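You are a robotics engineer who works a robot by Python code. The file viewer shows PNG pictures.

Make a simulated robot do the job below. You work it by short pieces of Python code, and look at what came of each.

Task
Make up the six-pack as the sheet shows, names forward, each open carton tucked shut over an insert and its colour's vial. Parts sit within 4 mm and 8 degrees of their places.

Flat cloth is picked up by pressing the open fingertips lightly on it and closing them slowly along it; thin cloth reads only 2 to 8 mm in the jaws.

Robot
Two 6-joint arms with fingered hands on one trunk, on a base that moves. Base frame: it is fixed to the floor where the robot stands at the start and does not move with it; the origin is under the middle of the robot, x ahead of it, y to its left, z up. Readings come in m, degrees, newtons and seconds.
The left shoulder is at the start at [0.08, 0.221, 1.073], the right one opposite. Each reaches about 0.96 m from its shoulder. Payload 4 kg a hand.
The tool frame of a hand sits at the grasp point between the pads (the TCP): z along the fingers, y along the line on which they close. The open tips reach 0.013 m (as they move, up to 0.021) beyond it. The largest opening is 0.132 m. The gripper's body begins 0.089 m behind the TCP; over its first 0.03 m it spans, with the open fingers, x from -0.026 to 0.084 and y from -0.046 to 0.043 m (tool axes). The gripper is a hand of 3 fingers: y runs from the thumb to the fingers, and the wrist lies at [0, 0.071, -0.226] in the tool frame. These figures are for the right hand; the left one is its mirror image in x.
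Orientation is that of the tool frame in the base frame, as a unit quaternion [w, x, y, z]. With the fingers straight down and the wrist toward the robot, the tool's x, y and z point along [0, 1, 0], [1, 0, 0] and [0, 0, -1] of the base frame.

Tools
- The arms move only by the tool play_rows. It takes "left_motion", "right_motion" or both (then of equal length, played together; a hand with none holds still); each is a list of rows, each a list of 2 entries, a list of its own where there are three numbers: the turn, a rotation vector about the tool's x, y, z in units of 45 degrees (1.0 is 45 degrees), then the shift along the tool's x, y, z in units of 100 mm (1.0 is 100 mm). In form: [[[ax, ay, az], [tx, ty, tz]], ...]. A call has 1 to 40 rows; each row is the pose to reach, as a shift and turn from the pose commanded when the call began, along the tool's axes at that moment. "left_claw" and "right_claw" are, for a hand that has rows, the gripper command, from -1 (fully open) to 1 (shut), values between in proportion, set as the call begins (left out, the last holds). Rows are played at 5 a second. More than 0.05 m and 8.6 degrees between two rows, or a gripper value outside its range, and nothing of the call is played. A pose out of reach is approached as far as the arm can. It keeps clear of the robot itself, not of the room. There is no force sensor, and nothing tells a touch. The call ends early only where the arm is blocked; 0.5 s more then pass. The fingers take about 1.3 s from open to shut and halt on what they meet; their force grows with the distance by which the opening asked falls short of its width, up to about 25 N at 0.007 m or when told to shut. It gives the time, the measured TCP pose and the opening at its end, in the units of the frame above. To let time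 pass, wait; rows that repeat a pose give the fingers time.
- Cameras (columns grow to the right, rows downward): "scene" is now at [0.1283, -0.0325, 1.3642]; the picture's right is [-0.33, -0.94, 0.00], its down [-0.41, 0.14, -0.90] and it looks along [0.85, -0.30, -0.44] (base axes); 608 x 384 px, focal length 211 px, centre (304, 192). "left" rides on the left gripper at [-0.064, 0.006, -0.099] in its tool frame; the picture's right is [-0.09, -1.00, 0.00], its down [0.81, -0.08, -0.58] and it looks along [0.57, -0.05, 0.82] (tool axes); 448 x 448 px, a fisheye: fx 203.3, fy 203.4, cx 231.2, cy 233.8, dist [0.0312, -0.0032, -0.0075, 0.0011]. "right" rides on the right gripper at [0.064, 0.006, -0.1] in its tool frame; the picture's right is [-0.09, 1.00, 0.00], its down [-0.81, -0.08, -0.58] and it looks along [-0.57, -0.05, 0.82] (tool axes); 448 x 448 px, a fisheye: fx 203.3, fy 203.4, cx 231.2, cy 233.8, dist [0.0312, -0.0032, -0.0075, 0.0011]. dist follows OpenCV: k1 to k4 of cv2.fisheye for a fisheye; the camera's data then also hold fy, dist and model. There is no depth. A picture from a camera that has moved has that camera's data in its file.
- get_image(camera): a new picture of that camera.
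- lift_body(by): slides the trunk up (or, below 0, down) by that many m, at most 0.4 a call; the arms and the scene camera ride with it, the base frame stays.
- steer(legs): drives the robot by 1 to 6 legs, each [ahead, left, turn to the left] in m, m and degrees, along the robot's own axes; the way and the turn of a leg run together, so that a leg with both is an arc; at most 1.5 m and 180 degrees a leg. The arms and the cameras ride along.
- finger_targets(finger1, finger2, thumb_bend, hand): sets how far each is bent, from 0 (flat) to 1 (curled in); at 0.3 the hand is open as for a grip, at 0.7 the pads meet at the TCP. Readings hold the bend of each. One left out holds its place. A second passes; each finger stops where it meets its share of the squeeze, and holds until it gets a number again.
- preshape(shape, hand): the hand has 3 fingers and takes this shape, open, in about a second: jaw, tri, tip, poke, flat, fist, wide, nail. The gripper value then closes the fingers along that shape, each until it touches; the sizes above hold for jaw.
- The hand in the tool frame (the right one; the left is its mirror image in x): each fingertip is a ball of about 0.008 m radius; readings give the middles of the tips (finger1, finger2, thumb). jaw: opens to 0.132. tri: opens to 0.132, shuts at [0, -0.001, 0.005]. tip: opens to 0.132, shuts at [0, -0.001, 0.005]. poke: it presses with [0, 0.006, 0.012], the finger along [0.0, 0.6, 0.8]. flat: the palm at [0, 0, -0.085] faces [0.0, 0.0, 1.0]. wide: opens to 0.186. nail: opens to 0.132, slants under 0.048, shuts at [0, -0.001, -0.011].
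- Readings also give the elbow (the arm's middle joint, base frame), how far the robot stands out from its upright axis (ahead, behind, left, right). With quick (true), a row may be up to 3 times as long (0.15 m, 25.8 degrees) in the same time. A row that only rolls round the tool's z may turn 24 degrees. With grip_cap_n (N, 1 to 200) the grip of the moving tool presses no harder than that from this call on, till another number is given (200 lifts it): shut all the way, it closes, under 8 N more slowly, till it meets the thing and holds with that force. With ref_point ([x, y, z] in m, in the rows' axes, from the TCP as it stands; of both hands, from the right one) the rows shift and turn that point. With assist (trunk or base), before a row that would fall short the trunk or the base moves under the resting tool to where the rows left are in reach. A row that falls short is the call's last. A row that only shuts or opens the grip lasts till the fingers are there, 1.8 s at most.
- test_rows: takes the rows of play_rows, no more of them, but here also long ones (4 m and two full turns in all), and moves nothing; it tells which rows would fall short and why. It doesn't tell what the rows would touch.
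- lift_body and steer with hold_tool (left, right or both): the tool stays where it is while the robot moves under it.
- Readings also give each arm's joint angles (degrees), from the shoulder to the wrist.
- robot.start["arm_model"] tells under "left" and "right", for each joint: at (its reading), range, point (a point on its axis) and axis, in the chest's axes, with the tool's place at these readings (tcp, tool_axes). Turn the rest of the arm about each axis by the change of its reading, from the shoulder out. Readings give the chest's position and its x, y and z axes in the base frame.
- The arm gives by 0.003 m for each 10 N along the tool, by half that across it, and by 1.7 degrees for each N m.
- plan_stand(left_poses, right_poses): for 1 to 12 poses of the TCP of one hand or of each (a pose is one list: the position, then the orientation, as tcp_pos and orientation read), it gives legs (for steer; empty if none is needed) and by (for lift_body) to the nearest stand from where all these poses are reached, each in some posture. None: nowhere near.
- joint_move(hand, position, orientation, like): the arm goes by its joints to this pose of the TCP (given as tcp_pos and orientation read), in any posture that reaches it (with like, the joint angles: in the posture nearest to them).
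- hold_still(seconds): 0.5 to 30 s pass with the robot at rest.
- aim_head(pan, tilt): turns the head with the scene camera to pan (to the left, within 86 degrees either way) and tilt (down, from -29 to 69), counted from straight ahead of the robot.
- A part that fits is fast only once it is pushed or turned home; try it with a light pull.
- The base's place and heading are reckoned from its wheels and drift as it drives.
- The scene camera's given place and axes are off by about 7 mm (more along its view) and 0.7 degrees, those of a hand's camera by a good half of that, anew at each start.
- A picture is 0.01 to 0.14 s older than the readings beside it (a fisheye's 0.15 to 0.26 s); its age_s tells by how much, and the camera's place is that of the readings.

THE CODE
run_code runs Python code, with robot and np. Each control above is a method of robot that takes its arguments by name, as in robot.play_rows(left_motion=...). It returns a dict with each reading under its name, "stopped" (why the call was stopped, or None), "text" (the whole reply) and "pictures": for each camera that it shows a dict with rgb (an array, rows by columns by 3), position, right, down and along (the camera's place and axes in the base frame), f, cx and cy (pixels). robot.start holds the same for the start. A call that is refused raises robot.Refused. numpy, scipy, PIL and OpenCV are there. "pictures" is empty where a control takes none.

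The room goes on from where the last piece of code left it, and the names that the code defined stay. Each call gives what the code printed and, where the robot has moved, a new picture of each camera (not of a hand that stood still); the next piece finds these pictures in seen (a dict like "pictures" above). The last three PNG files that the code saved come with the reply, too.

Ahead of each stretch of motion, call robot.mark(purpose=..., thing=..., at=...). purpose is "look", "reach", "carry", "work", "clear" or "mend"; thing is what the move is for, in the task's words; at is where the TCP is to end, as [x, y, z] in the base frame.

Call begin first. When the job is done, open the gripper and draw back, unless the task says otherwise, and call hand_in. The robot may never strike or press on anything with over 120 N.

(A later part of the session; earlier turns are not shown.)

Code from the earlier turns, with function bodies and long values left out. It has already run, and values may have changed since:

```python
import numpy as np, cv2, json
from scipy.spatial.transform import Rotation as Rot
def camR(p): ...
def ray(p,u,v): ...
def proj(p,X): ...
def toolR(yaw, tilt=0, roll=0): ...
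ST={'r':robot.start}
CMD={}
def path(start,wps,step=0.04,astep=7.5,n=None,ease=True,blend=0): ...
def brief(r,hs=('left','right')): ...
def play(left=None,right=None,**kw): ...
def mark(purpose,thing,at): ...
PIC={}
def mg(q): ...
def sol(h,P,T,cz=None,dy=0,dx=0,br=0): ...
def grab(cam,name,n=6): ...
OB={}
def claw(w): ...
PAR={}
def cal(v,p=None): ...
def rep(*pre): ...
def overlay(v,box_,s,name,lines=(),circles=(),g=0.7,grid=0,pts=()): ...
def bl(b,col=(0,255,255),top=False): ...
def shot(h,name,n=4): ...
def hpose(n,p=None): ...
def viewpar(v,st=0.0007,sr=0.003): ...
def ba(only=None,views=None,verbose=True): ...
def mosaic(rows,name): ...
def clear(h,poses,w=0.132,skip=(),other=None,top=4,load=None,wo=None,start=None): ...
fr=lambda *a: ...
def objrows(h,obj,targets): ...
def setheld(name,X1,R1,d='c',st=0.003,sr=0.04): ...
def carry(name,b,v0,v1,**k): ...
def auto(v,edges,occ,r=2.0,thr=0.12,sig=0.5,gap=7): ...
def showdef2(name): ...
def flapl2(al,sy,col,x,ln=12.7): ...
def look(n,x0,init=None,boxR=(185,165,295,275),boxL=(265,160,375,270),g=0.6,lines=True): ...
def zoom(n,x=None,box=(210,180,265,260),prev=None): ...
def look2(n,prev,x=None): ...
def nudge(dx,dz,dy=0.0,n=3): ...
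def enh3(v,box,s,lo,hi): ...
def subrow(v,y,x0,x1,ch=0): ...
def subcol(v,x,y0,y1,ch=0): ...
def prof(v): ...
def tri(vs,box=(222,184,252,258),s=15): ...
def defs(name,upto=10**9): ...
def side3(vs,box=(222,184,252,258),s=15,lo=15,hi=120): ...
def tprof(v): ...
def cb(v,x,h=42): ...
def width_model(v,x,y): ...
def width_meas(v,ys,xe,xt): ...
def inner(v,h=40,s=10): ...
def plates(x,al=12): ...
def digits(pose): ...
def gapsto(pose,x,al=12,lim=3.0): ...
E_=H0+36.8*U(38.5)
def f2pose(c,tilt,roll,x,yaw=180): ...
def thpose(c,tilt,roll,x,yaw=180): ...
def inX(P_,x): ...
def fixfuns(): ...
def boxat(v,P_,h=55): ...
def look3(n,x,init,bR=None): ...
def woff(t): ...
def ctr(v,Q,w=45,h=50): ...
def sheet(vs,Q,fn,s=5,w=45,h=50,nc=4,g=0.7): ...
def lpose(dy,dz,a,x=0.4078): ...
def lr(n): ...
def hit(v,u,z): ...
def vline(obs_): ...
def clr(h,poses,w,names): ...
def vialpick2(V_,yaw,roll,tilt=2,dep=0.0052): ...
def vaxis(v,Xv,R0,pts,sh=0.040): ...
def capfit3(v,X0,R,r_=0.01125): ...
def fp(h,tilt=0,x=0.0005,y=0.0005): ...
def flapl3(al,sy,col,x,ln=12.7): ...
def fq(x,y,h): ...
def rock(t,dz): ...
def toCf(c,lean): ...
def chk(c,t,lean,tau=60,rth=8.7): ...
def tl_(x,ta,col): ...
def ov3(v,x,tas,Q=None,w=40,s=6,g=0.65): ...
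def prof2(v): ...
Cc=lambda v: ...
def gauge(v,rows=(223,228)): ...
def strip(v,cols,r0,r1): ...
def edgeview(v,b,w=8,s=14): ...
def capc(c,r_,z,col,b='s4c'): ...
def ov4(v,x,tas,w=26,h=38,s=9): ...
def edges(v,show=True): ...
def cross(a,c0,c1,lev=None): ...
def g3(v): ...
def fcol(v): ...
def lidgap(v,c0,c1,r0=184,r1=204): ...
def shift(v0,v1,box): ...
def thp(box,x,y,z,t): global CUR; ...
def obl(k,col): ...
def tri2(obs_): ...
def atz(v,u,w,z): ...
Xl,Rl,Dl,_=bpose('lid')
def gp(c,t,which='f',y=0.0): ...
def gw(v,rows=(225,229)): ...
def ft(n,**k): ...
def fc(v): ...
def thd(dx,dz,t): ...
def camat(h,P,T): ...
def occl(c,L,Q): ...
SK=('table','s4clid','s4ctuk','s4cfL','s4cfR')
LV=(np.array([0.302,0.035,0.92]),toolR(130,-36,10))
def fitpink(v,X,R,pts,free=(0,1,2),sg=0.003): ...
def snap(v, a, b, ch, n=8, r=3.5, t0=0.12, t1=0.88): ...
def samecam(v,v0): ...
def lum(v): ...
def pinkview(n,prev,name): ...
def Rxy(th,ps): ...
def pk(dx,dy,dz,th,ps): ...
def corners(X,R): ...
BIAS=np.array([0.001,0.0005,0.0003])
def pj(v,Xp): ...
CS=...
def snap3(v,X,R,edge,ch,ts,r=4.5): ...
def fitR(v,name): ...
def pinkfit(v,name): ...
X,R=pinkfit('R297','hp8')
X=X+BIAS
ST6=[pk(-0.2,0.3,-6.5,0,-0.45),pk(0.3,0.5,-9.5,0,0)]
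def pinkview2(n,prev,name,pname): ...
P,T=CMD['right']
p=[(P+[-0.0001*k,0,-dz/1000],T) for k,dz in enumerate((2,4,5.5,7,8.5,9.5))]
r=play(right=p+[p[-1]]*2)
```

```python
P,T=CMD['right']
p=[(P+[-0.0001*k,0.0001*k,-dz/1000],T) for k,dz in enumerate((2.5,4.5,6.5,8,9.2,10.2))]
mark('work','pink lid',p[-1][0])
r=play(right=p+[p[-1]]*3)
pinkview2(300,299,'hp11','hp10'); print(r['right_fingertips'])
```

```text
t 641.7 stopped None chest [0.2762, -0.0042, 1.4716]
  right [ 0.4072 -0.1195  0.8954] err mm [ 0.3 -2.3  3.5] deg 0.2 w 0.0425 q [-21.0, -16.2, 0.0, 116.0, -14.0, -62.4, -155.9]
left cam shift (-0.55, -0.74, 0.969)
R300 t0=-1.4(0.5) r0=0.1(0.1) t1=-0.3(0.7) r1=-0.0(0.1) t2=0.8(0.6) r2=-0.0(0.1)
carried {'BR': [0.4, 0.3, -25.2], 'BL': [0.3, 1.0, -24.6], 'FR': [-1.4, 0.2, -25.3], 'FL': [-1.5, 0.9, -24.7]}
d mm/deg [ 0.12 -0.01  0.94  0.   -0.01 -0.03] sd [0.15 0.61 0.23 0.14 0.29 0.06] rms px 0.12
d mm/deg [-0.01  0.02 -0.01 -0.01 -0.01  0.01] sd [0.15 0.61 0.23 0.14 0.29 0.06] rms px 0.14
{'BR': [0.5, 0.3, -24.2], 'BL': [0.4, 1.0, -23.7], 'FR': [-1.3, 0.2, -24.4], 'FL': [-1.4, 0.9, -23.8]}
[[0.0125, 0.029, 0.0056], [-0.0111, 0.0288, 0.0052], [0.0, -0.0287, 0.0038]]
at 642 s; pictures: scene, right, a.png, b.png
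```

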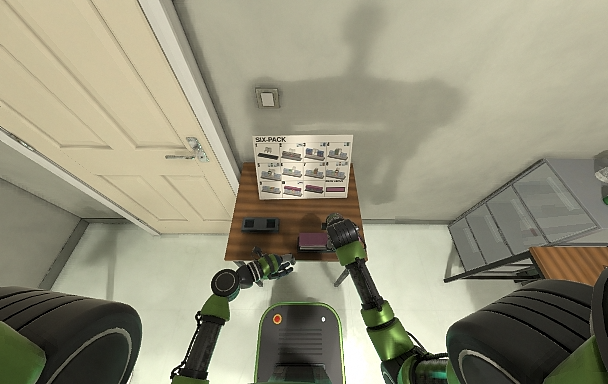

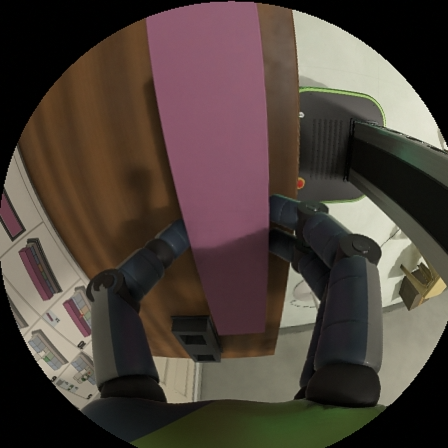

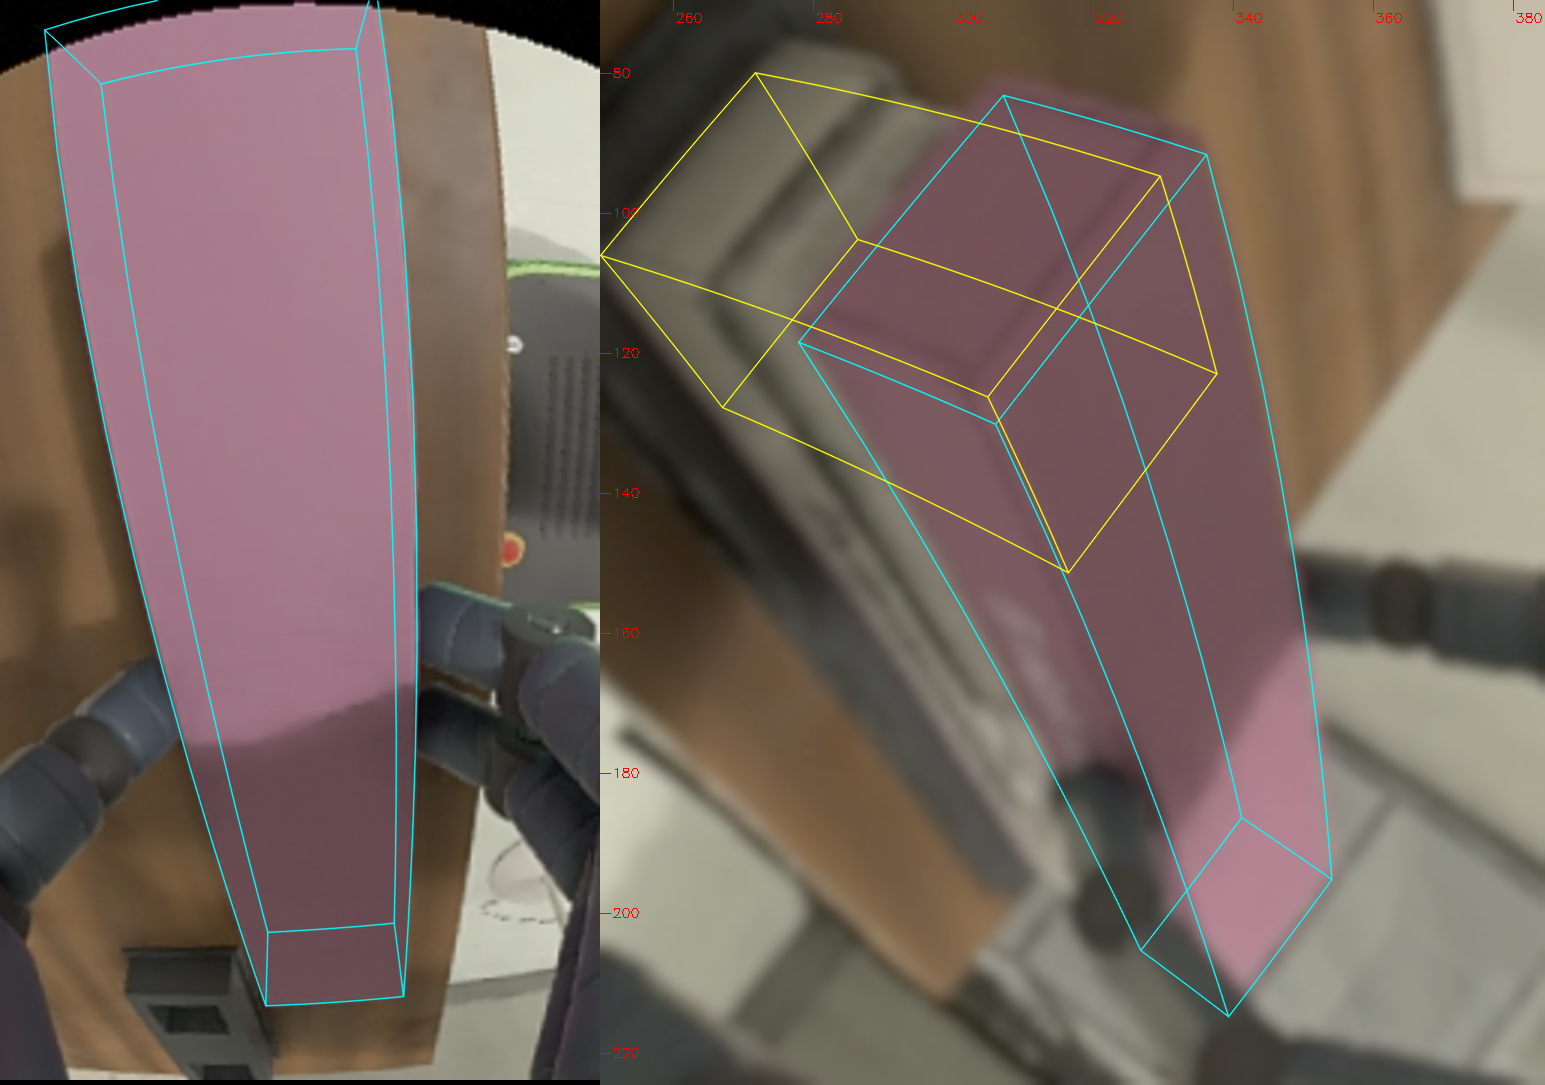

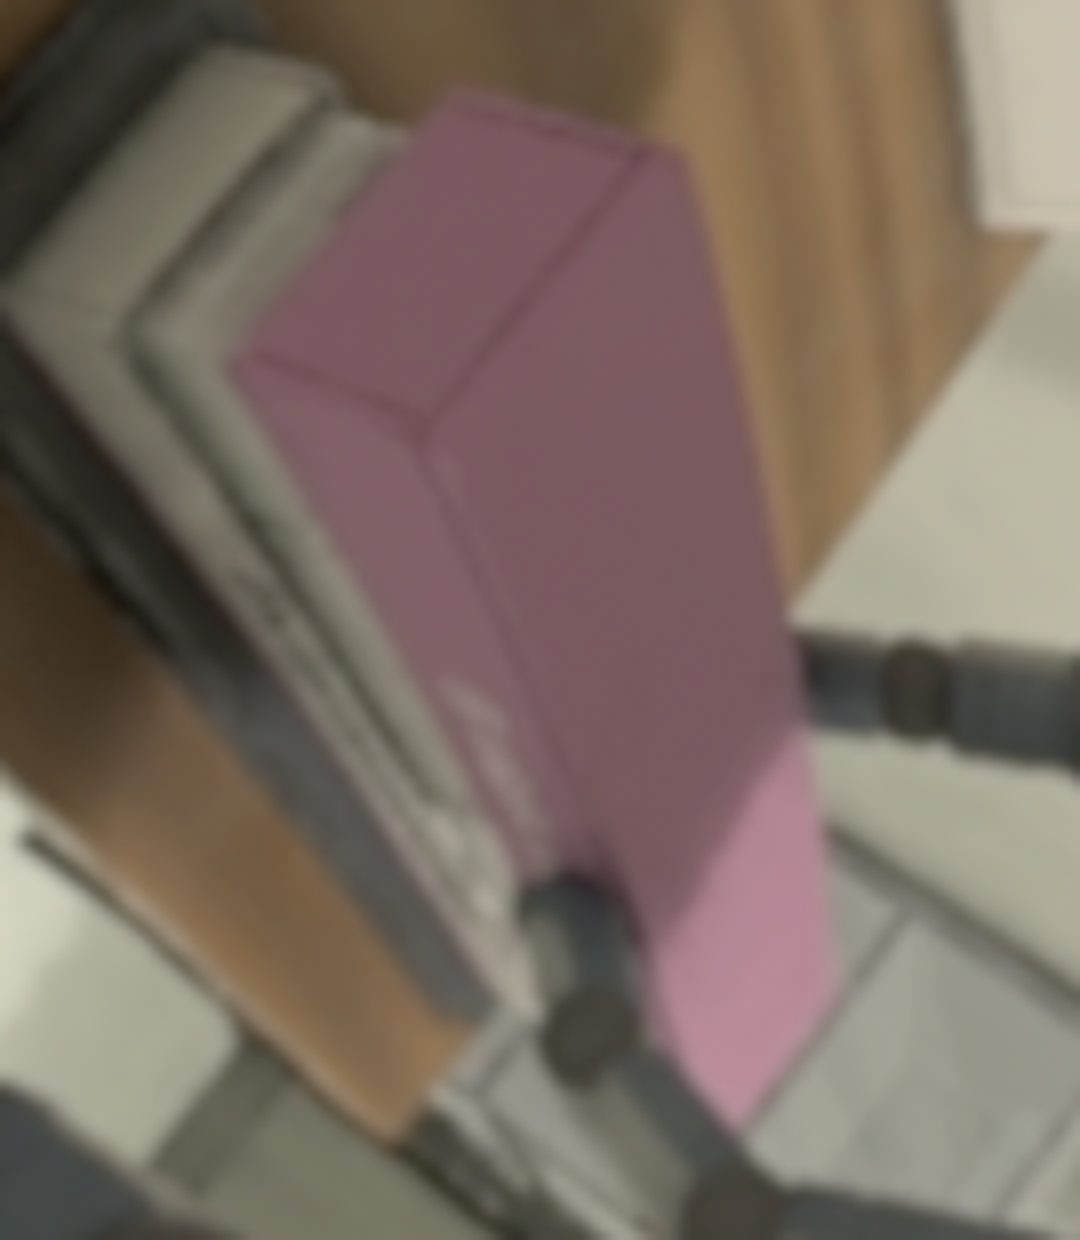

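```python
P,T=CMD['right']
mark('clear','pink lid',P+[0,0,0.004])
r=play(right=[(P+[0,0,0.001],T),(P+[0,0,0.002],T),(P+[0,0,0.003],T),(P+[0,0,0.004],T),(P+[0,0,0.004],T),(P+[0,0,0.004],T)],right_claw=claw(0.065),grip_cap_n=200)
def pinkview3(n,prev,name,pname,r=6):
    shot('right','R%d'%n,12); shot('left','L%d'%n,12); print('left cam shift',shift('L290','L%d'%n,(228,62,270,100))); samecam('L%d'%n,'L290'); v='R%d'%n; viewpar(v)
    for k in range(3): PAR[f'{v}.t{k}']=PAR[f'R{prev}.t{k}']; PAR[f'{v}.r{k}']=PAR[f'R{prev}.r{k}']
    for r_ in(3,2,1.5):
        auto(v,E_('table','top'),[],r=r_); ba(only=fr(),views=[v],verbose=False)
    rep(v)
    setheld(name,*hpose(pname),'lid')
    X,R=pinkfit(v,name)
    mosaic([[overlay(v,(130,0,330,360),3,None,bl(name),g=0.7),overlay('L%d'%n,(250,70,385,225),7,None,bl(name)+bl('s1b',(255,255,0)),g=0.7,grid=20)]],'a.png')
    mosaic([[overlay('L%d'%n,(250,70,385,225),8,None,g=0.65)]],'b.png')
pinkview3(301,300,'hp12','hp11')
print(shift('L300','L301',(278,80,335,140)))
```

```text
t 643.0 stopped None chest [0.2771, -0.0035, 1.47]
  right [ 0.4066 -0.1173  0.8971] err mm [-0.3 -0.1  1.2] deg 0.5 w 0.0639 q [-21.1, -16.2, 0.0, 116.3, -13.9, -62.9, -155.9]
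left cam shift (-0.78, -0.32, 0.996)
R301 t0=-1.1(0.5) r0=0.0(0.1) t1=-0.2(0.7) r1=-0.1(0.1) t2=0.5(0.6) r2=-0.0(0.1)
d mm/deg [-0.47 -0.02  0.32  0.03 -0.01  0.02] sd [0.15 0.61 0.23 0.14 0.29 0.06] rms px 0.13
d mm/deg [-0.01 -0.02  0.02  0.04  0.01  0.  ] sd [0.15 0.61 0.23 0.14 0.29 0.06] rms px 0.12
{'BR': [0.1, 0.2, -24.0], 'BL': [-0.1, 0.9, -23.2], 'FR': [-1.7, 0.2, -24.2], 'FL': [-1.9, 0.9, -23.3]}
(-0.46, 0.51, 0.977)
at 643 s; pictures: scene, right, a.png, b.png
```

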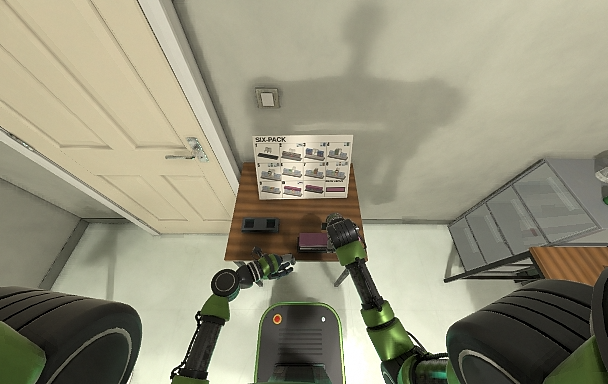

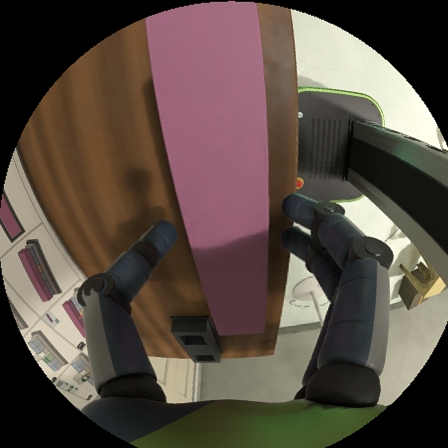

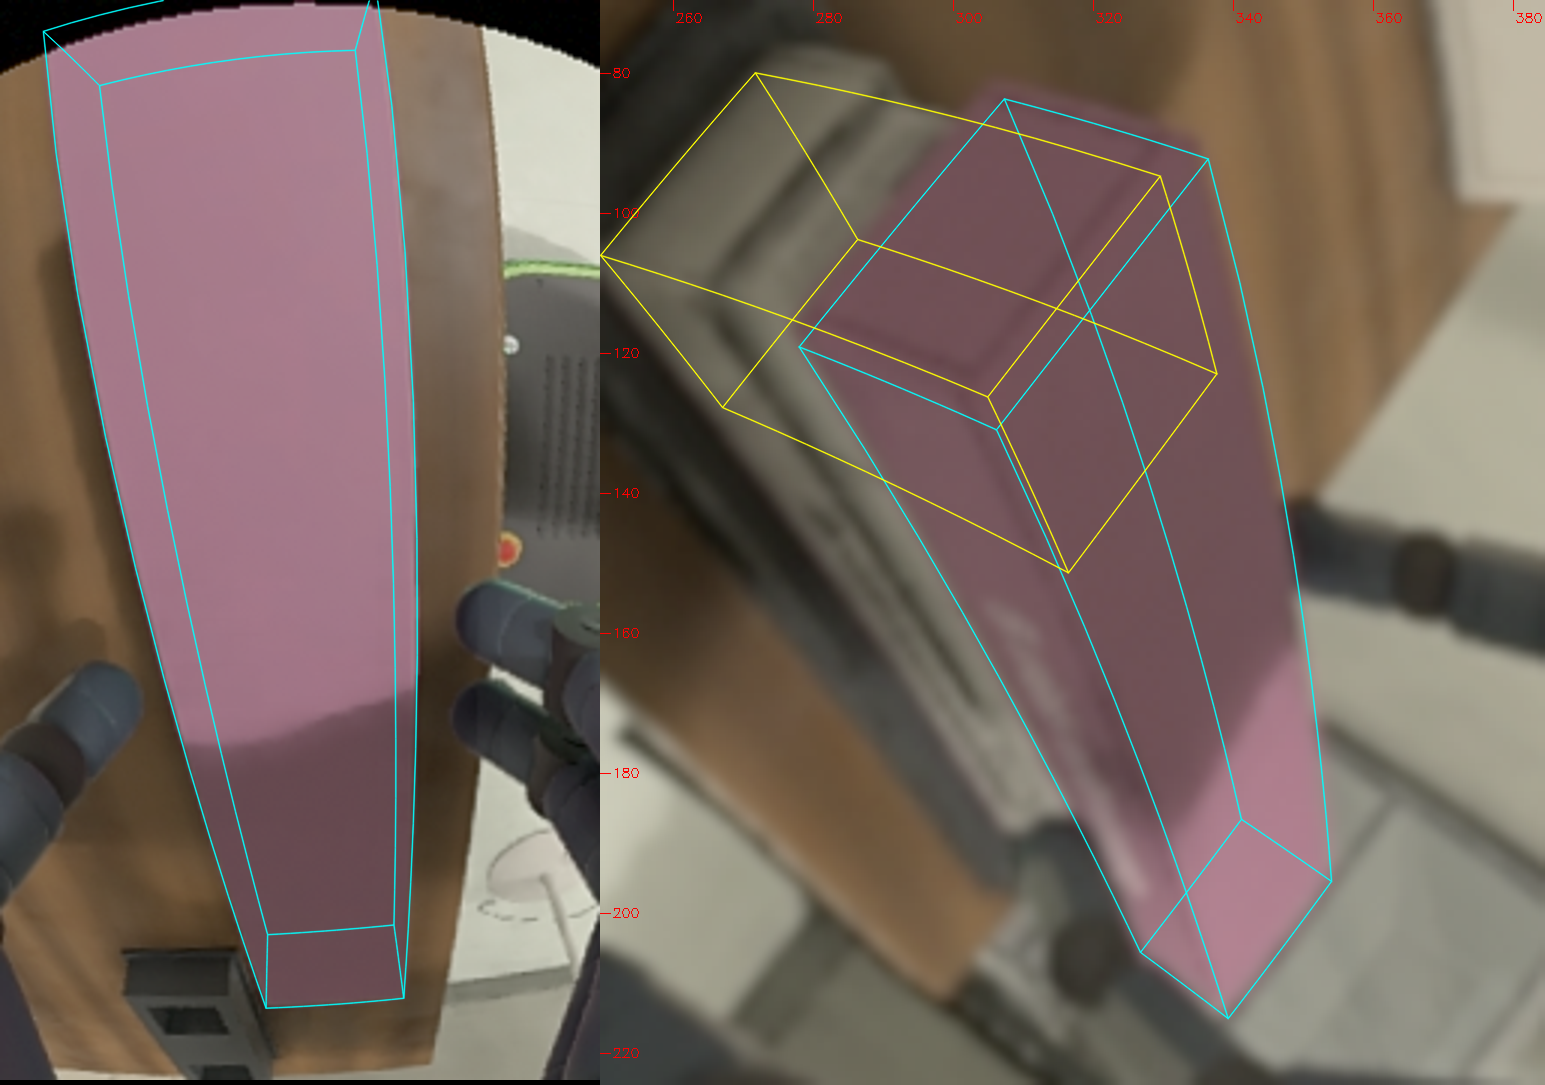

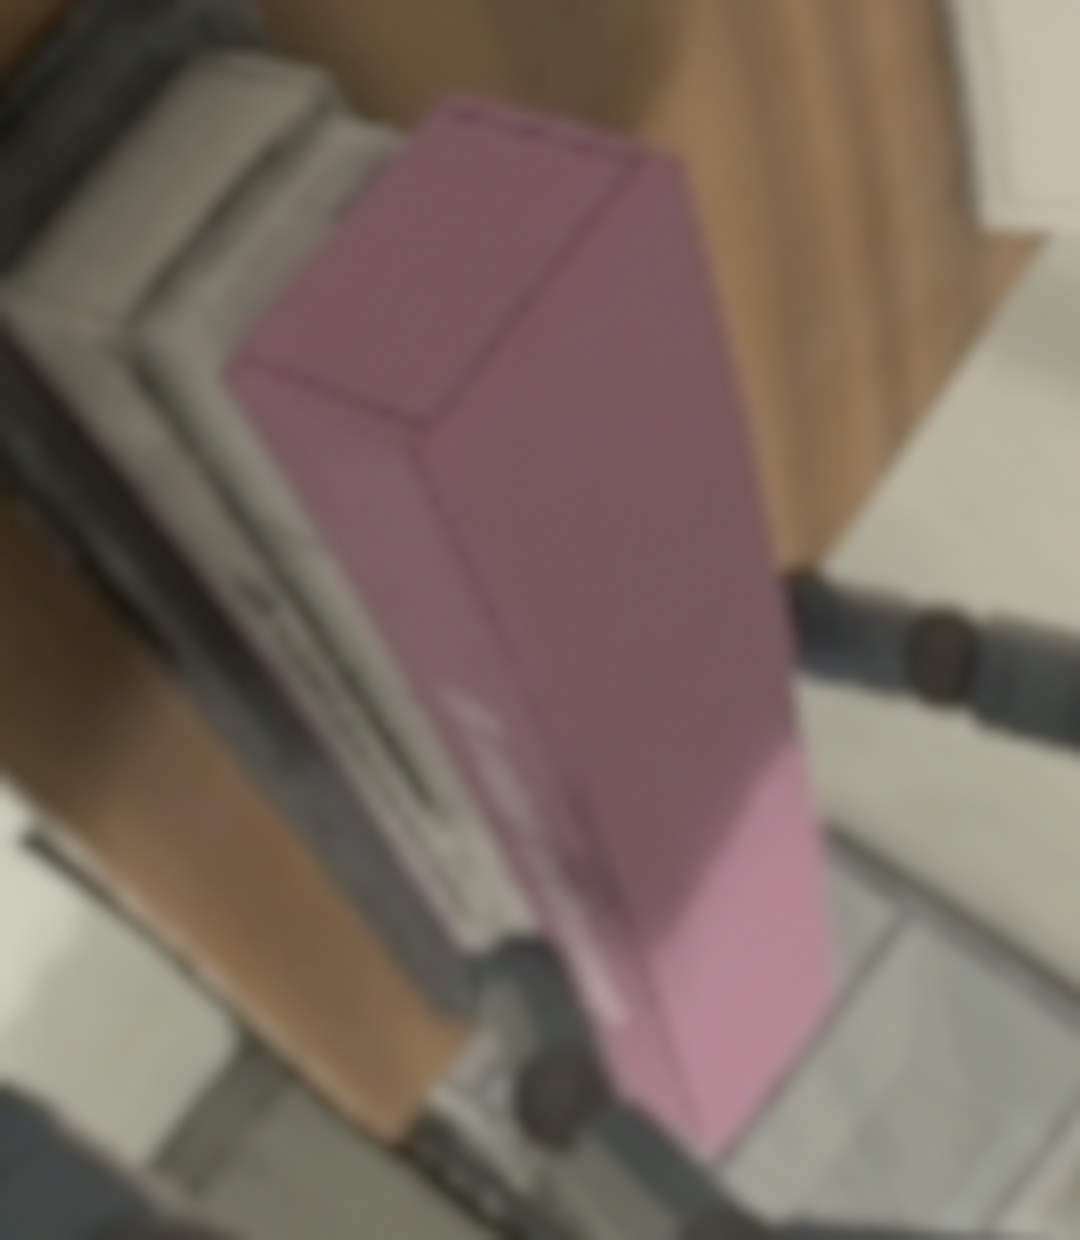

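```python
L=bl('hp12')+bl('s1b',(255,255,0))
mosaic([[overlay('L290',(262,70,352,160),8,None,bl('s1b',(255,255,0)),g=0.65,grid=10),overlay('L301',(262,70,352,160),8,None,bl('hp12'),g=0.65,grid=10)],[overlay('L290',(262,70,352,160),8,None,g=0.65),overlay('L301',(262,70,352,160),8,None,g=0.65)]],'a.png')
print([k for k in PIC if not (k[0] in 'LRS' and k[1:].isdigit())][:80])
```

```text
['L40a', '_t', 'L61b', 'L163b', 'R171b', 'R174b', 'R179b', 'R184b', 'R185b', 'R195b', 'L221b', 'L222b', 'L228b', 'R244a', 'Rs']
at 643 s; pictures: a.png
```

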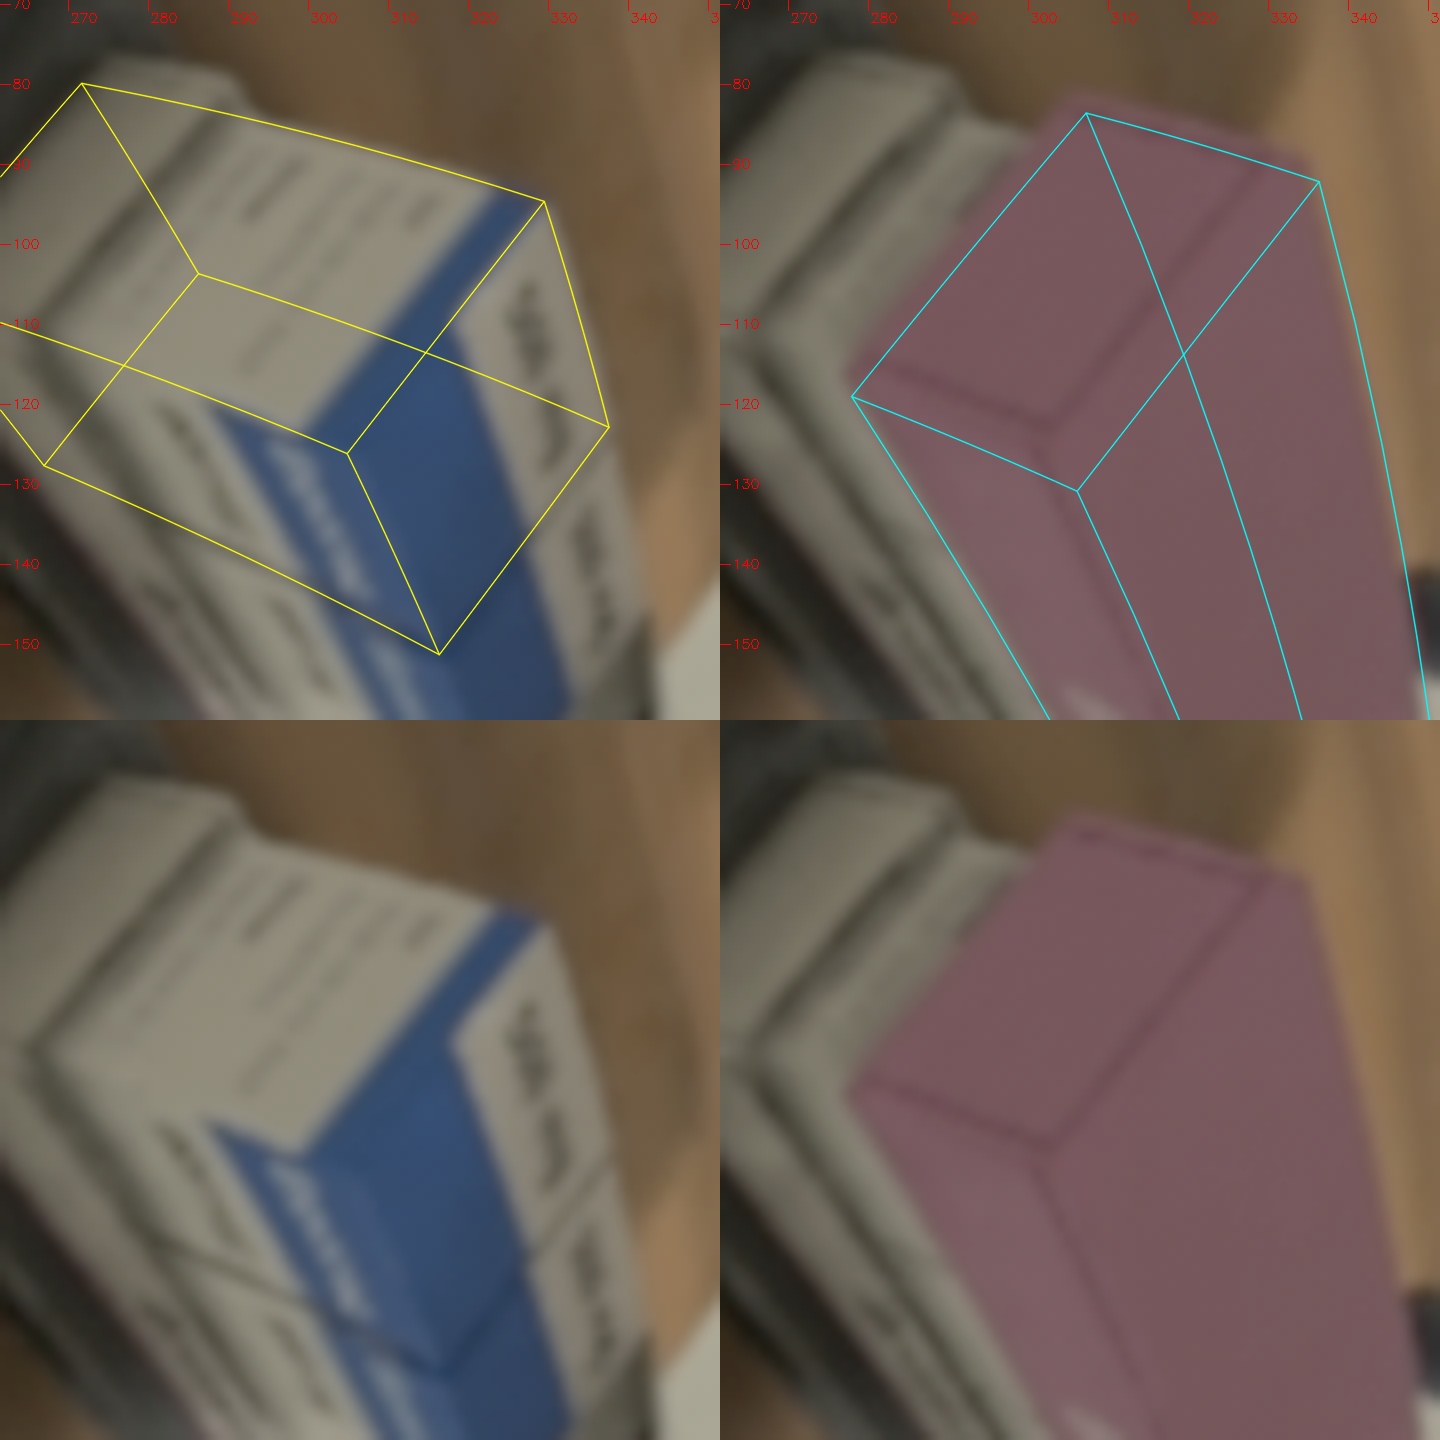

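```python
def aty(v,u,y):
    p=cal(v); d=np.array(ray(p,*u)).ravel(); t=(y-p['position'][1])/d[1]; return p['position']+t*d
for y in(0.0005,0.0012,0.002):
    print(y,'seam',[np.round(aty('L301',u,y),4).tolist() for u in((302.6,122.8),(316,106),(328.5,90.5))],'skirt edge',[np.round(aty('L301',u,y),4).tolist() for u in((277.5,116.5),(291,98),(305,81))],'top back corner',np.round(aty('L301',(335,89.7),y),4))
print('carton top edge',[np.round(aty('L290',u,-0.0022),4).tolist() for u in((305,126),(317.8,110),(330,95))])
print('tray rim',[np.round(aty('L301',u,0.0008),4).tolist() for u in((264,111),(290,80))])
```

```text
0.0005 seam [[0.3896, 0.0005, 0.8931], [0.4089, 0.0005, 0.8932], [0.4287, 0.0005, 0.8934]] skirt edge [[0.3866, 0.0005, 0.8686], [0.4088, 0.0005, 0.8672], [0.4322, 0.0005, 0.8669]] top back corner [0.4317 0.0005 0.8979]
0.0012 seam [[0.3892, 0.0012, 0.8937], [0.4084, 0.0012, 0.8938], [0.4281, 0.0012, 0.8939]] skirt edge [[0.3862, 0.0012, 0.8693], [0.4084, 0.0012, 0.8679], [0.4316, 0.0012, 0.8675]] top back corner [0.4311 0.0012 0.8984]
0.002 seam [[0.3888, 0.002, 0.8943], [0.4079, 0.002, 0.8944], [0.4274, 0.002, 0.8945]] skirt edge [[0.3858, 0.002, 0.8701], [0.4078, 0.002, 0.8686], [0.4309, 0.002, 0.8683]] top back corner [0.4304 0.002  0.899 ]
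carton top edge [[0.3891, -0.0022, 0.8948], [0.4076, -0.0022, 0.895], [0.4266, -0.0022, 0.8953]]
tray rim [[0.3871, 0.0008, 0.8519], [0.429, 0.0008, 0.8518]]
at 643 s; pictures: none, as the robot has not moved
```

```python
showdef2('path'); showdef2('toolR'); showdef2('clear')
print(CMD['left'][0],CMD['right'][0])
```

```text
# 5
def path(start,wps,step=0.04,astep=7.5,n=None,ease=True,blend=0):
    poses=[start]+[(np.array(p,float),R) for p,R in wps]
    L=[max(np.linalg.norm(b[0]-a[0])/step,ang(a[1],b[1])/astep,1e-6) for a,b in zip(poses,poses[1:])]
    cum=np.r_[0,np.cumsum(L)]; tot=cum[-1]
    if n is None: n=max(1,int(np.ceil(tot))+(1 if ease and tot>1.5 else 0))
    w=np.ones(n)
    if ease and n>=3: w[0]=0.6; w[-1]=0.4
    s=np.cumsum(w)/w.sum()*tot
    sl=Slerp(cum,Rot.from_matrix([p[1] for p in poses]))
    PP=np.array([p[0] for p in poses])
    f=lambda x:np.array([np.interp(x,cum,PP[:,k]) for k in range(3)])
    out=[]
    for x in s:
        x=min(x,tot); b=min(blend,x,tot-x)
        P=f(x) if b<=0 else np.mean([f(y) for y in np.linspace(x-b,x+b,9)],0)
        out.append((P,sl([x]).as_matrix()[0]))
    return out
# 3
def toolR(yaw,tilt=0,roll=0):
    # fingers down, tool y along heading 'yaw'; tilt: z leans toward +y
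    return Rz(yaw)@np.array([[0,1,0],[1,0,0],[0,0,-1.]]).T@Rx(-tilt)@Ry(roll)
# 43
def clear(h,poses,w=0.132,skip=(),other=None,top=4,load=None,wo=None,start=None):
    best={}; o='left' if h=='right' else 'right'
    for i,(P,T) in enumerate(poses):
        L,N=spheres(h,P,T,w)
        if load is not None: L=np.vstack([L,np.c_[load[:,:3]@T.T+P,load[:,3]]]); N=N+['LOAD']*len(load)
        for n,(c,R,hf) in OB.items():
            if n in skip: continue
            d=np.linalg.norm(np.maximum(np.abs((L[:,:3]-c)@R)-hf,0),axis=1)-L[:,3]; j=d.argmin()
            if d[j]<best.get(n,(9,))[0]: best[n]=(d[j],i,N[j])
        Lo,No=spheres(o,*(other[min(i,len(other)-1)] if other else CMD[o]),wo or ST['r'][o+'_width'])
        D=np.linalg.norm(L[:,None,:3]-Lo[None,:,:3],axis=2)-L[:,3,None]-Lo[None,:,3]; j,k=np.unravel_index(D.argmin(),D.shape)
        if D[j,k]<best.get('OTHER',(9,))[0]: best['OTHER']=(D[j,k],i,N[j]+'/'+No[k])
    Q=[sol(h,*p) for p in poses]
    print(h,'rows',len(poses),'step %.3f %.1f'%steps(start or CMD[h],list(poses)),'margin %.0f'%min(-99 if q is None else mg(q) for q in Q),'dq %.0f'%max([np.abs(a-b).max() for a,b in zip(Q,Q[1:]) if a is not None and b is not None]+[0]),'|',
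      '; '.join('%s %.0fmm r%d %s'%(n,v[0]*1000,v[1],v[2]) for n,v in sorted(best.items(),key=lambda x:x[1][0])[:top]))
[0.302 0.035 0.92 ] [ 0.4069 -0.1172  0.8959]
at 643 s; pictures: none, as the robot has not moved
```

```python
P,T=CMD['right']; PL,TL=CMD['left']
RE=(np.array([0.33,-0.23,1.0]),toolR(180,-12,0))
LE=(np.array([0.265,0.11,0.97]),TL)
pr_=path(CMD['right'],[(P+[0,0,0.04],T),RE],step=0.03,blend=0.7)
pl_=path(CMD['left'],[LE],n=len(pr_))
print(len(pr_)); print([np.round(q[0],3).tolist() for q in pr_])
clear('right',pr_,w=0.066,skip=('lid','glid','olid'),other=pl_,wo=0.132,top=6)
clear('right',pr_[1:],w=0.132,skip=('lid','glid','olid'),other=pl_[1:],wo=0.132,top=6,start=pr_[0])
clear('left',pl_,w=0.132,skip=('lid','glid','olid'),other=pr_,wo=0.132,top=6)
clear('left',pl_,w=0.016,skip=('lid','glid','olid'),other=pr_,wo=0.132,top=6)
print([np.round(sol('right',*q)).tolist() for q in pr_[::2]],np.round(sol('left',*LE)))
```

```text
8
[[0.407, -0.117, 0.912], [0.403, -0.123, 0.935], [0.391, -0.14, 0.949], [0.377, -0.161, 0.961], [0.363, -0.181, 0.972], [0.349, -0.201, 0.984], [0.336, -0.222, 0.995], [0.33, -0.23, 1.0]]
right rows 8 step 0.027 2.2 margin -8 dq 356 | s4ctuk -7mm r1 th; s4clid -6mm r1 th; s4c 15mm r0 th; s4cfL 15mm r0 th; s3c 16mm r0 th; s4cfR 24mm r0 f
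right rows 7 step 0.027 2.2 margin -8 dq 356 | s4ctuk 9mm r1 th; s4clid 19mm r1 th; s4cfL 50mm r0 th; s4c 52mm r0 th; s4cfR 52mm r1 th; s3c 53mm r0 th
left rows 8 step 0.014 0.0 margin 18 dq 6 | s1b 78mm r0 th; OTHER 80mm r0 th/f; table 83mm r0 f; s2 84mm r0 th; s3c 104mm r0 th; tray2 114mm r0 th
left rows 8 step 0.014 0.0 margin 18 dq 6 | s1b 85mm r0 th; table 92mm r0 f; s2 104mm r0 th; tray2 105mm r0 th; nest 109mm r0 f; OTHER 119mm r0 th/f
[[-21.0, -16.0, 0.0, 118.0, -14.0, -65.0, -157.0], [-18.0, -20.0, 0.0, 127.0, -13.0, -67.0, -160.0], [-12.0, -28.0, 0.0, 136.0, -9.0, -62.0, -167.0], [-0.0, -37.0, 0.0, 142.0, 0.0, -55.0, -180.0]] [ 31. -43.   0. 129.  77. -88.  95.]
at 643 s; pictures: none, as the robot has not moved
```

```python
STALE=('lid','glid','olid')+tuple(n for n in OB if n.endswith(('tuk','lid','fL','fR')))
print(STALE)
OB['pink']=(hpose('hp12')[0]+[0.0005,0.0005,Dl[2]/2],np.eye(3),np.array(Dl)/2)
for pos in([0.35,-0.17,1.0],[0.36,-0.2,1.01],[0.37,-0.22,1.0],[0.34,-0.15,1.0]):
    for yaw in(180,165,150,195):
        q=sol('right',np.array(pos),toolR(yaw,-8,0)); print(pos,yaw,None if q is None else (np.round(q).tolist(),round(mg(q))))
```

```text
('lid', 'glid', 'olid', 'lid', 'glid', 's4clid', 's4ctuk', 's4cfL', 's4cfR', 'olid')
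[0.35, -0.17, 1.0] 180 ([-17.0, -30.0, 0.0, 141.0, -14.0, -65.0, -163.0], 6)
[0.35, -0.17, 1.0] 165 ([-24.0, -28.0, 0.0, 140.0, -29.0, -74.0, -142.0], 7)
[0.35, -0.17, 1.0] 150 ([-29.0, -24.0, 0.0, 137.0, -40.0, -85.0, -128.0], 10)
[0.35, -0.17, 1.0] 195 ([-8.0, -30.0, 0.0, 141.0, 5.0, -63.0, 173.0], -1)
[0.36, -0.2, 1.01] 180 ([-7.0, -29.0, 0.0, 142.0, -6.0, -66.0, -173.0], -1)
[0.36, -0.2, 1.01] 165 ([-15.0, -27.0, 0.0, 141.0, -23.0, -71.0, -152.0], 6)
[0.36, -0.2, 1.01] 150 ([-20.0, -24.0, 0.0, 139.0, -35.0, -82.0, -135.0], 8)
[0.36, -0.2, 1.01] 195 ([1.0, -28.0, 0.0, 142.0, 13.0, -67.0, 164.0], 5)
[0.37, -0.22, 1.0] 180 ([-1.0, -28.0, 0.0, 140.0, -1.0, -64.0, -179.0], -7)
[0.37, -0.22, 1.0] 165 ([-8.0, -27.0, 0.0, 139.0, -18.0, -68.0, -157.0], 8)
[0.37, -0.22, 1.0] 150 ([-14.0, -24.0, 0.0, 137.0, -32.0, -77.0, -139.0], 10)
[0.37, -0.22, 1.0] 195 ([7.0, -27.0, 0.0, 139.0, 18.0, -68.0, 158.0], 8)
[0.34, -0.15, 1.0] 180 ([-24.0, -30.0, 0.0, 141.0, -19.0, -67.0, -155.0], 6)
[0.34, -0.15, 1.0] 165 ([-31.0, -28.0, 0.0, 140.0, -33.0, -77.0, -137.0], 7)
[0.34, -0.15, 1.0] 150 ([-35.0, -24.0, 0.0, 137.0, -42.0, -89.0, -124.0], 10)
[0.34, -0.15, 1.0] 195 ([-16.0, -32.0, 0.0, 142.0, -0.0, -62.0, -179.0], -7)
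at 643 s; pictures: none, as the robot has not moved
```

```python
RE=(np.array([0.365,-0.21,1.0]),toolR(155,-8,0))
pr_=path(CMD['right'],[(P+[0,0,0.045],T),RE],step=0.03,astep=6,blend=0.6)
pl_=path(CMD['left'],[LE],n=len(pr_))
print([np.round(q[0],3).tolist() for q in pr_])
clear('right',pr_,w=0.064,skip=STALE,other=pl_,wo=0.132,top=5)
clear('right',pr_,w=0.132,skip=STALE,other=pl_,wo=0.132,top=5)
clear('left',pl_,w=0.132,skip=STALE,other=pr_,wo=0.132,top=5)
```

```text
[[0.407, -0.117, 0.914], [0.405, -0.122, 0.94], [0.397, -0.139, 0.955], [0.387, -0.16, 0.968], [0.378, -0.181, 0.981], [0.369, -0.202, 0.995], [0.365, -0.21, 1.0]]
right rows 7 step 0.026 5.9 margin 9 dq 4 | pink 11mm r0 th; s4c 15mm r0 th; s3c 15mm r0 th; s2 30mm r0 f; s5 33mm r0 f
right rows 7 step 0.026 5.9 margin 9 dq 4 | pink 44mm r0 th; s4c 47mm r0 th; s3c 47mm r0 th; s2 56mm r0 f; s5 59mm r0 f
left rows 7 step 0.016 0.0 margin 18 dq 7 | pink 72mm r0 th; s1b 78mm r0 th; OTHER 81mm r0 th/f; table 84mm r0 f; s2 85mm r0 th
at 643 s; pictures: none, as the robot has not moved
```

```python
mark('clear','pink lid',RE[0])
r=play(right=pr_+[pr_[-1]],left=pl_+[pl_[-1]],right_claw=-1,left_claw=-1,grip_cap_n=200)
import time; time.sleep(0.4)
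shot('right','R302',12); shot('left','L302',12); grab('scene','S302',12)
mosaic([[overlay('R302',(100,60,360,360),3,None,g=0.7),overlay('L302',(160,60,420,360),3,None,g=0.7)]],'a.png')
mosaic([[overlay('S302',(280,215,375,270),14,None,g=0.7)]],'b.png')
```

```text
t 644.5 stopped None chest [0.2772, -0.0035, 1.47]
  left [0.2834 0.0705 0.9451] err mm [ 18.4 -39.5 -24.9] deg 0.2 w 0.1307 q [9.6, -41.8, 0.0, 124.3, 78.4, -66.3, 95.9]
  right [ 0.3859 -0.1639  0.9701] err mm [ 20.9  46.1 -29.9] deg 14.1 w 0.1323 q [-18.7, -20.9, 0.0, 131.5, -21.2, -72.7, -150.1]
at 645 s; pictures: scene, right, left, a.png, b.png
```

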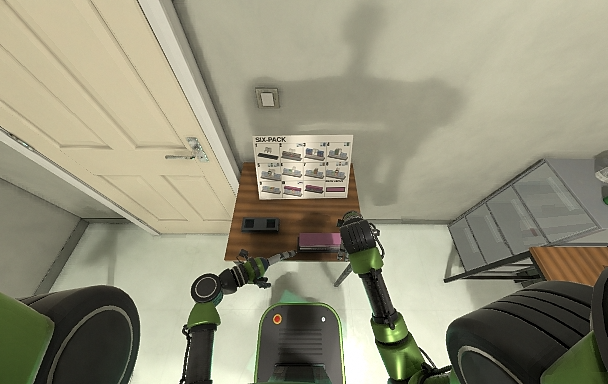

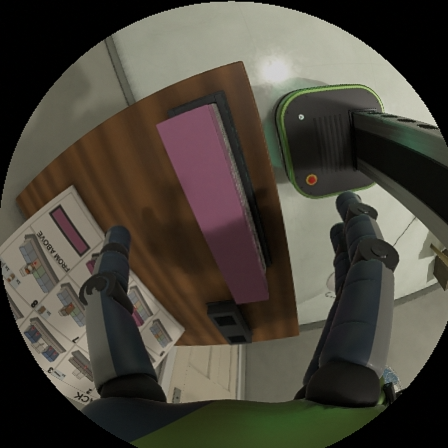

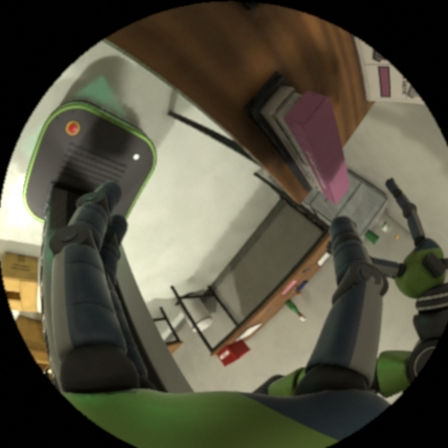

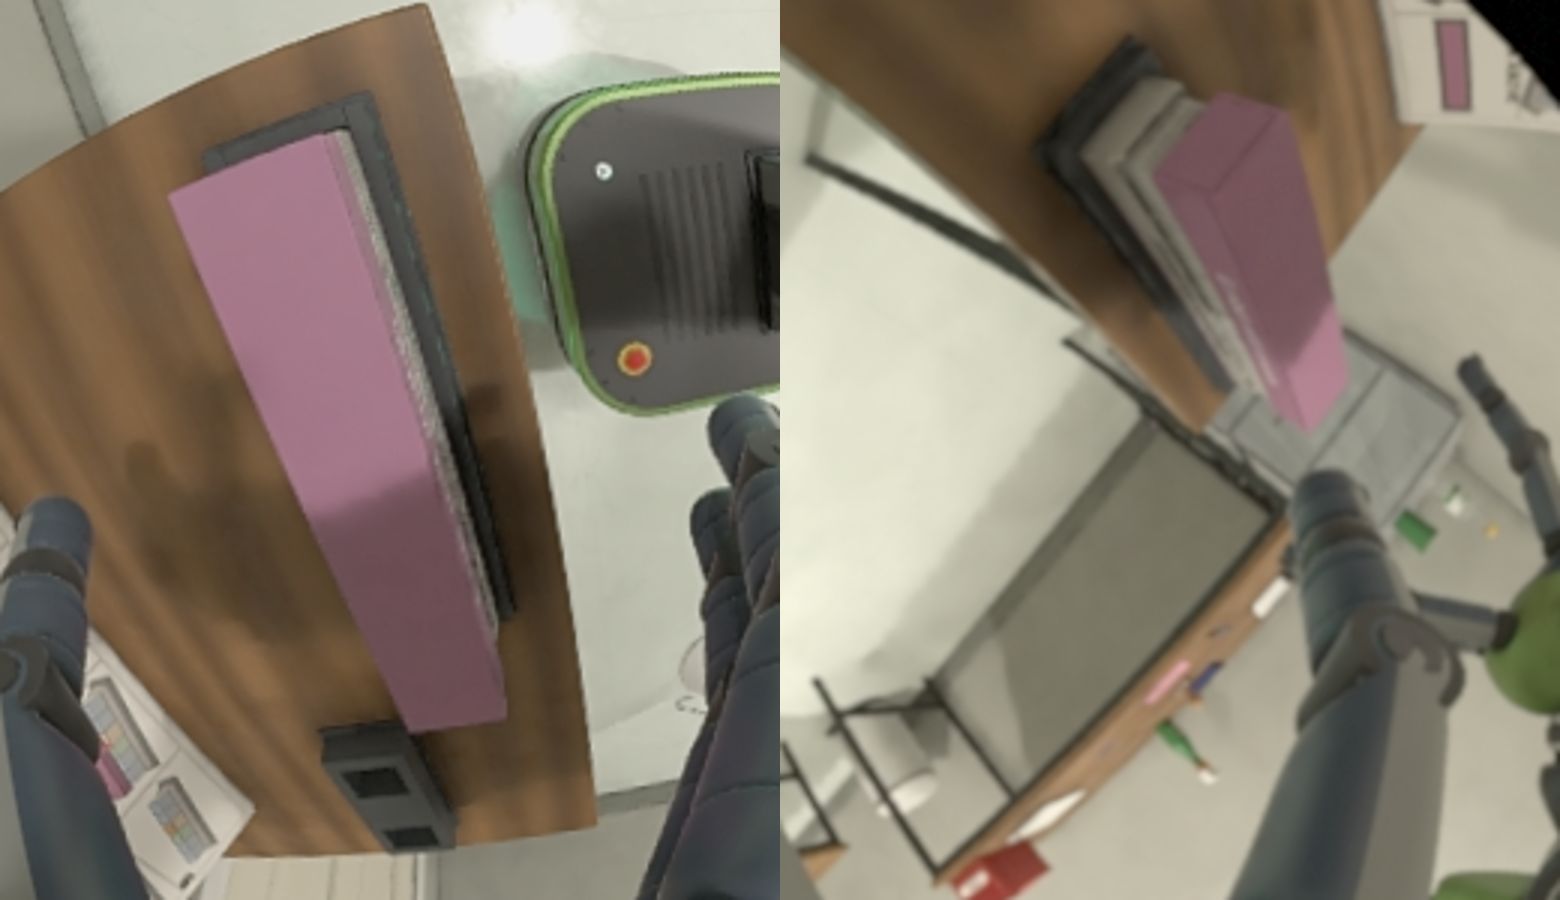

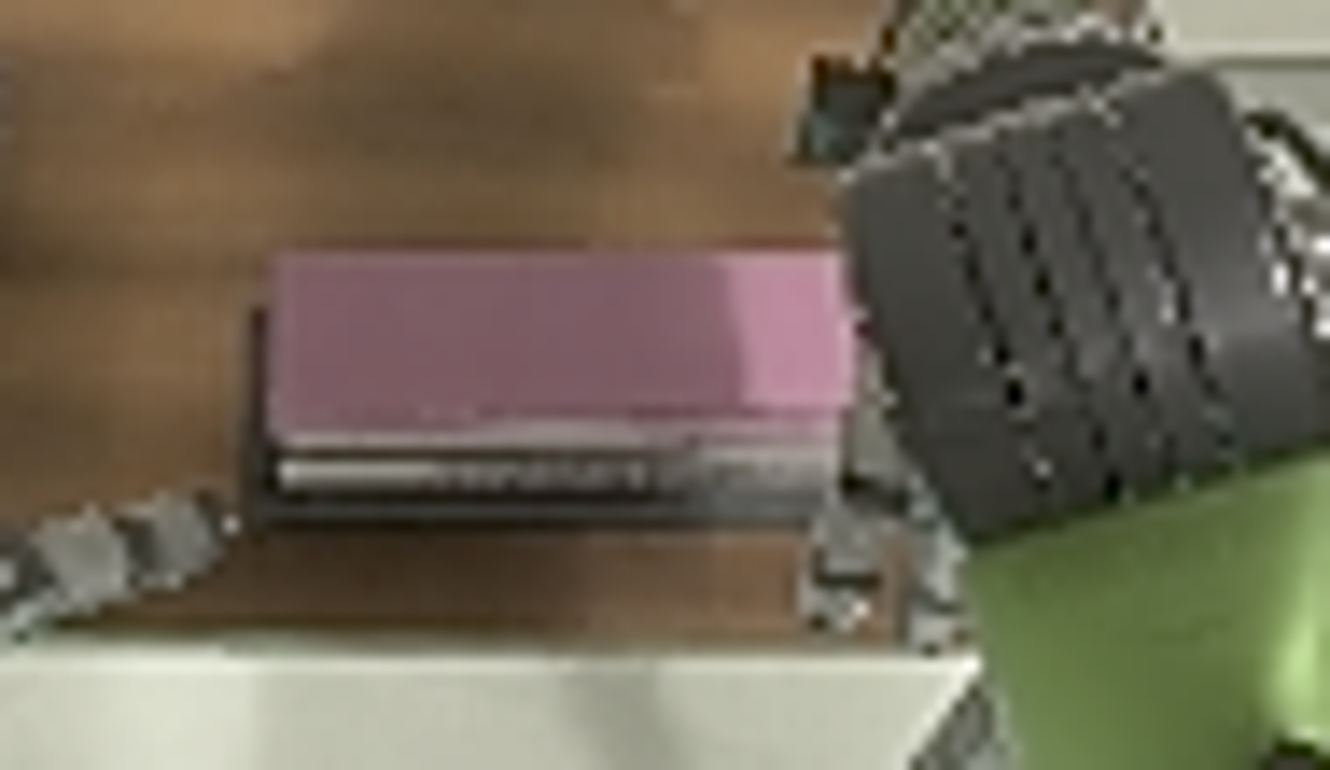

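```python
print(r['text'][:900])
r2=robot.hold_still(seconds=3); ST['r']=r2; brief(r2,['left','right'])
shot('right','R303',12); shot('left','L303',12); grab('scene','S303',12)
print('right cam: pack',shift('R302','R303',(150,95,270,305)),'table corner',shift('R302','R303',(225,55,260,90)))
print('left cam: pack',shift('L302','L303',(280,88,345,200)),'nest',shift('L302','L303',(245,68,285,125)))
v='R303'; viewpar(v)
for k in range(3): PAR[f'{v}.t{k}']=PAR[f'R301.t{k}']; PAR[f'{v}.r{k}']=PAR[f'R301.r{k}']
for r_ in(4,3,2,1.5):
    auto(v,E_('table','top'),[],r=r_); ba(only=fr(),views=[v],verbose=False)
rep(v)
setheld('hp13',*hpose('hp12'),'lid'); X,R=hpose('hp13'); ch=(0.5,-1,0.5)
for it in range(2):
    X,R=hpose('hp13')
    pts={'FLT-BLT':snap3(v,X,R,'FLT-BLT',ch,np.linspace(0.15,0.85,6)),'FRT-BRT':snap3(v,X,R,'FRT-BRT',ch,np.linspace(0.15,0.85,6)),
         'BLT-BRT':snap3(v,X,R,'BLT-BRT',ch,np.linspace(0.08,0.92,10)),'FLB-FRB':snap3(v,X,R,'FLB-FRB',ch,np.linspace(0.08,0.92,10),r=3)}
    X1,R1=fitpink(v,X,R,pts,sg=(0.002,0.002,0.003)); setheld('hp13',X1,R1,'lid')
print(X1,np.round(np.degrees(Rot.from_matrix(R1).as_rotvec()),2),'top z',X1[2]+Dl[2],corners(X1,R1))
mosaic([[overlay('R303',(130,70,310,330),4,None,bl('hp13'),g=0.7),overlay('L303',(235,55,365,215),6.5 if False else 6,None,g=0.65)]],'a.png')
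```

```text
time: 644.5
left_tcp_pos: [0.5668, -0.0379, 0.9451]
left_orientation: [-0.03, -0.131, 0.939, -0.317]
left_width: 0.1307
left_shape: jaw
left_bend: [0.3, 0.3, 0.31]
left_fingertips: [[-0.0121, 0.074, 0.005], [0.0121, 0.074, 0.0048], [0.0001, -0.0748, 0.0039]]
left_joint angles: [9.6, -41.8, 0.0, 124.3, 78.4, -66.3, 95.9]
left_elbow: [0.2137, 0.218, 1.1672]
left hand out of reach, approached as far as the arm can: row 4 (row 4: the arm would meet the robot's body; short by 0.012 m and 0.0 degrees)
right_tcp_pos: [0.5783, -0.2935, 0.9701]
right_orientation: [0.013, -0.478, 0.878, -0.023]
right_width: 0.1323
right_shape: jaw
right_bend: [0.3, 0.29, 0.26]
right_fingertips: [[0.0114, 0.0739, 0.0058], [-0.0126, 0.0741, 0.0065], [-0.0003, -0.0754, 0.0042]]
right_joint angles: [-18.7, -20.9, 0.0, 131.5, -21.2, -72.7, -150.1]
right_elbow: [0.1747, -0.2339, 1.1072]
left joints allow a turn about th
t 647.5 stopped None chest [0.2766, -0.0037, 1.47]
  left [0.2832 0.0702 0.9451] err mm [ 18.2 -39.8 -24.9] deg 0.2 w 0.1316 q [9.6, -41.8, 0.0, 124.3, 78.4, -66.3, 95.9]
  right [ 0.3857 -0.164   0.97  ] err mm [ 20.7  46.  -30. ] deg 14.1 w 0.1323 q [-18.7, -20.9, 0.0, 131.4, -21.2, -72.7, -150.2]
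right cam: pack (0.39, -0.08, 0.995) table corner (0.47, 0.12, 0.999)
left cam: pack (0.02, 0.26, 0.998) nest (-0.08, 0.38, 0.997)
R303 t0=-0.9(0.5) r0=0.1(0.1) t1=0.1(0.6) r1=-0.1(0.1) t2=0.9(0.5) r2=0.0(0.1)
d mm/deg [ 0.5   1.69 -0.31 -0.23  0.09 -0.08] sd [0.19 0.17 0.49 0.23 0.29 0.12] rms px 0.21
d mm/deg [-0.11  0.    0.25 -0.1   0.04 -0.04] sd [0.19 0.17 0.49 0.23 0.29 0.12] rms px 0.16
[ 0.4073 -0.1169  0.8708] [-0.12 -0.05 -0.08] top z 0.9000436189621207 {'BR': [-0.8, 1.4, -23.8], 'BL': [-0.5, 2.1, -24.3], 'FR': [-2.6, 1.4, -23.8], 'FL': [-2.3, 2.1, -24.3]}
at 648 s; pictures: scene, a.png
```

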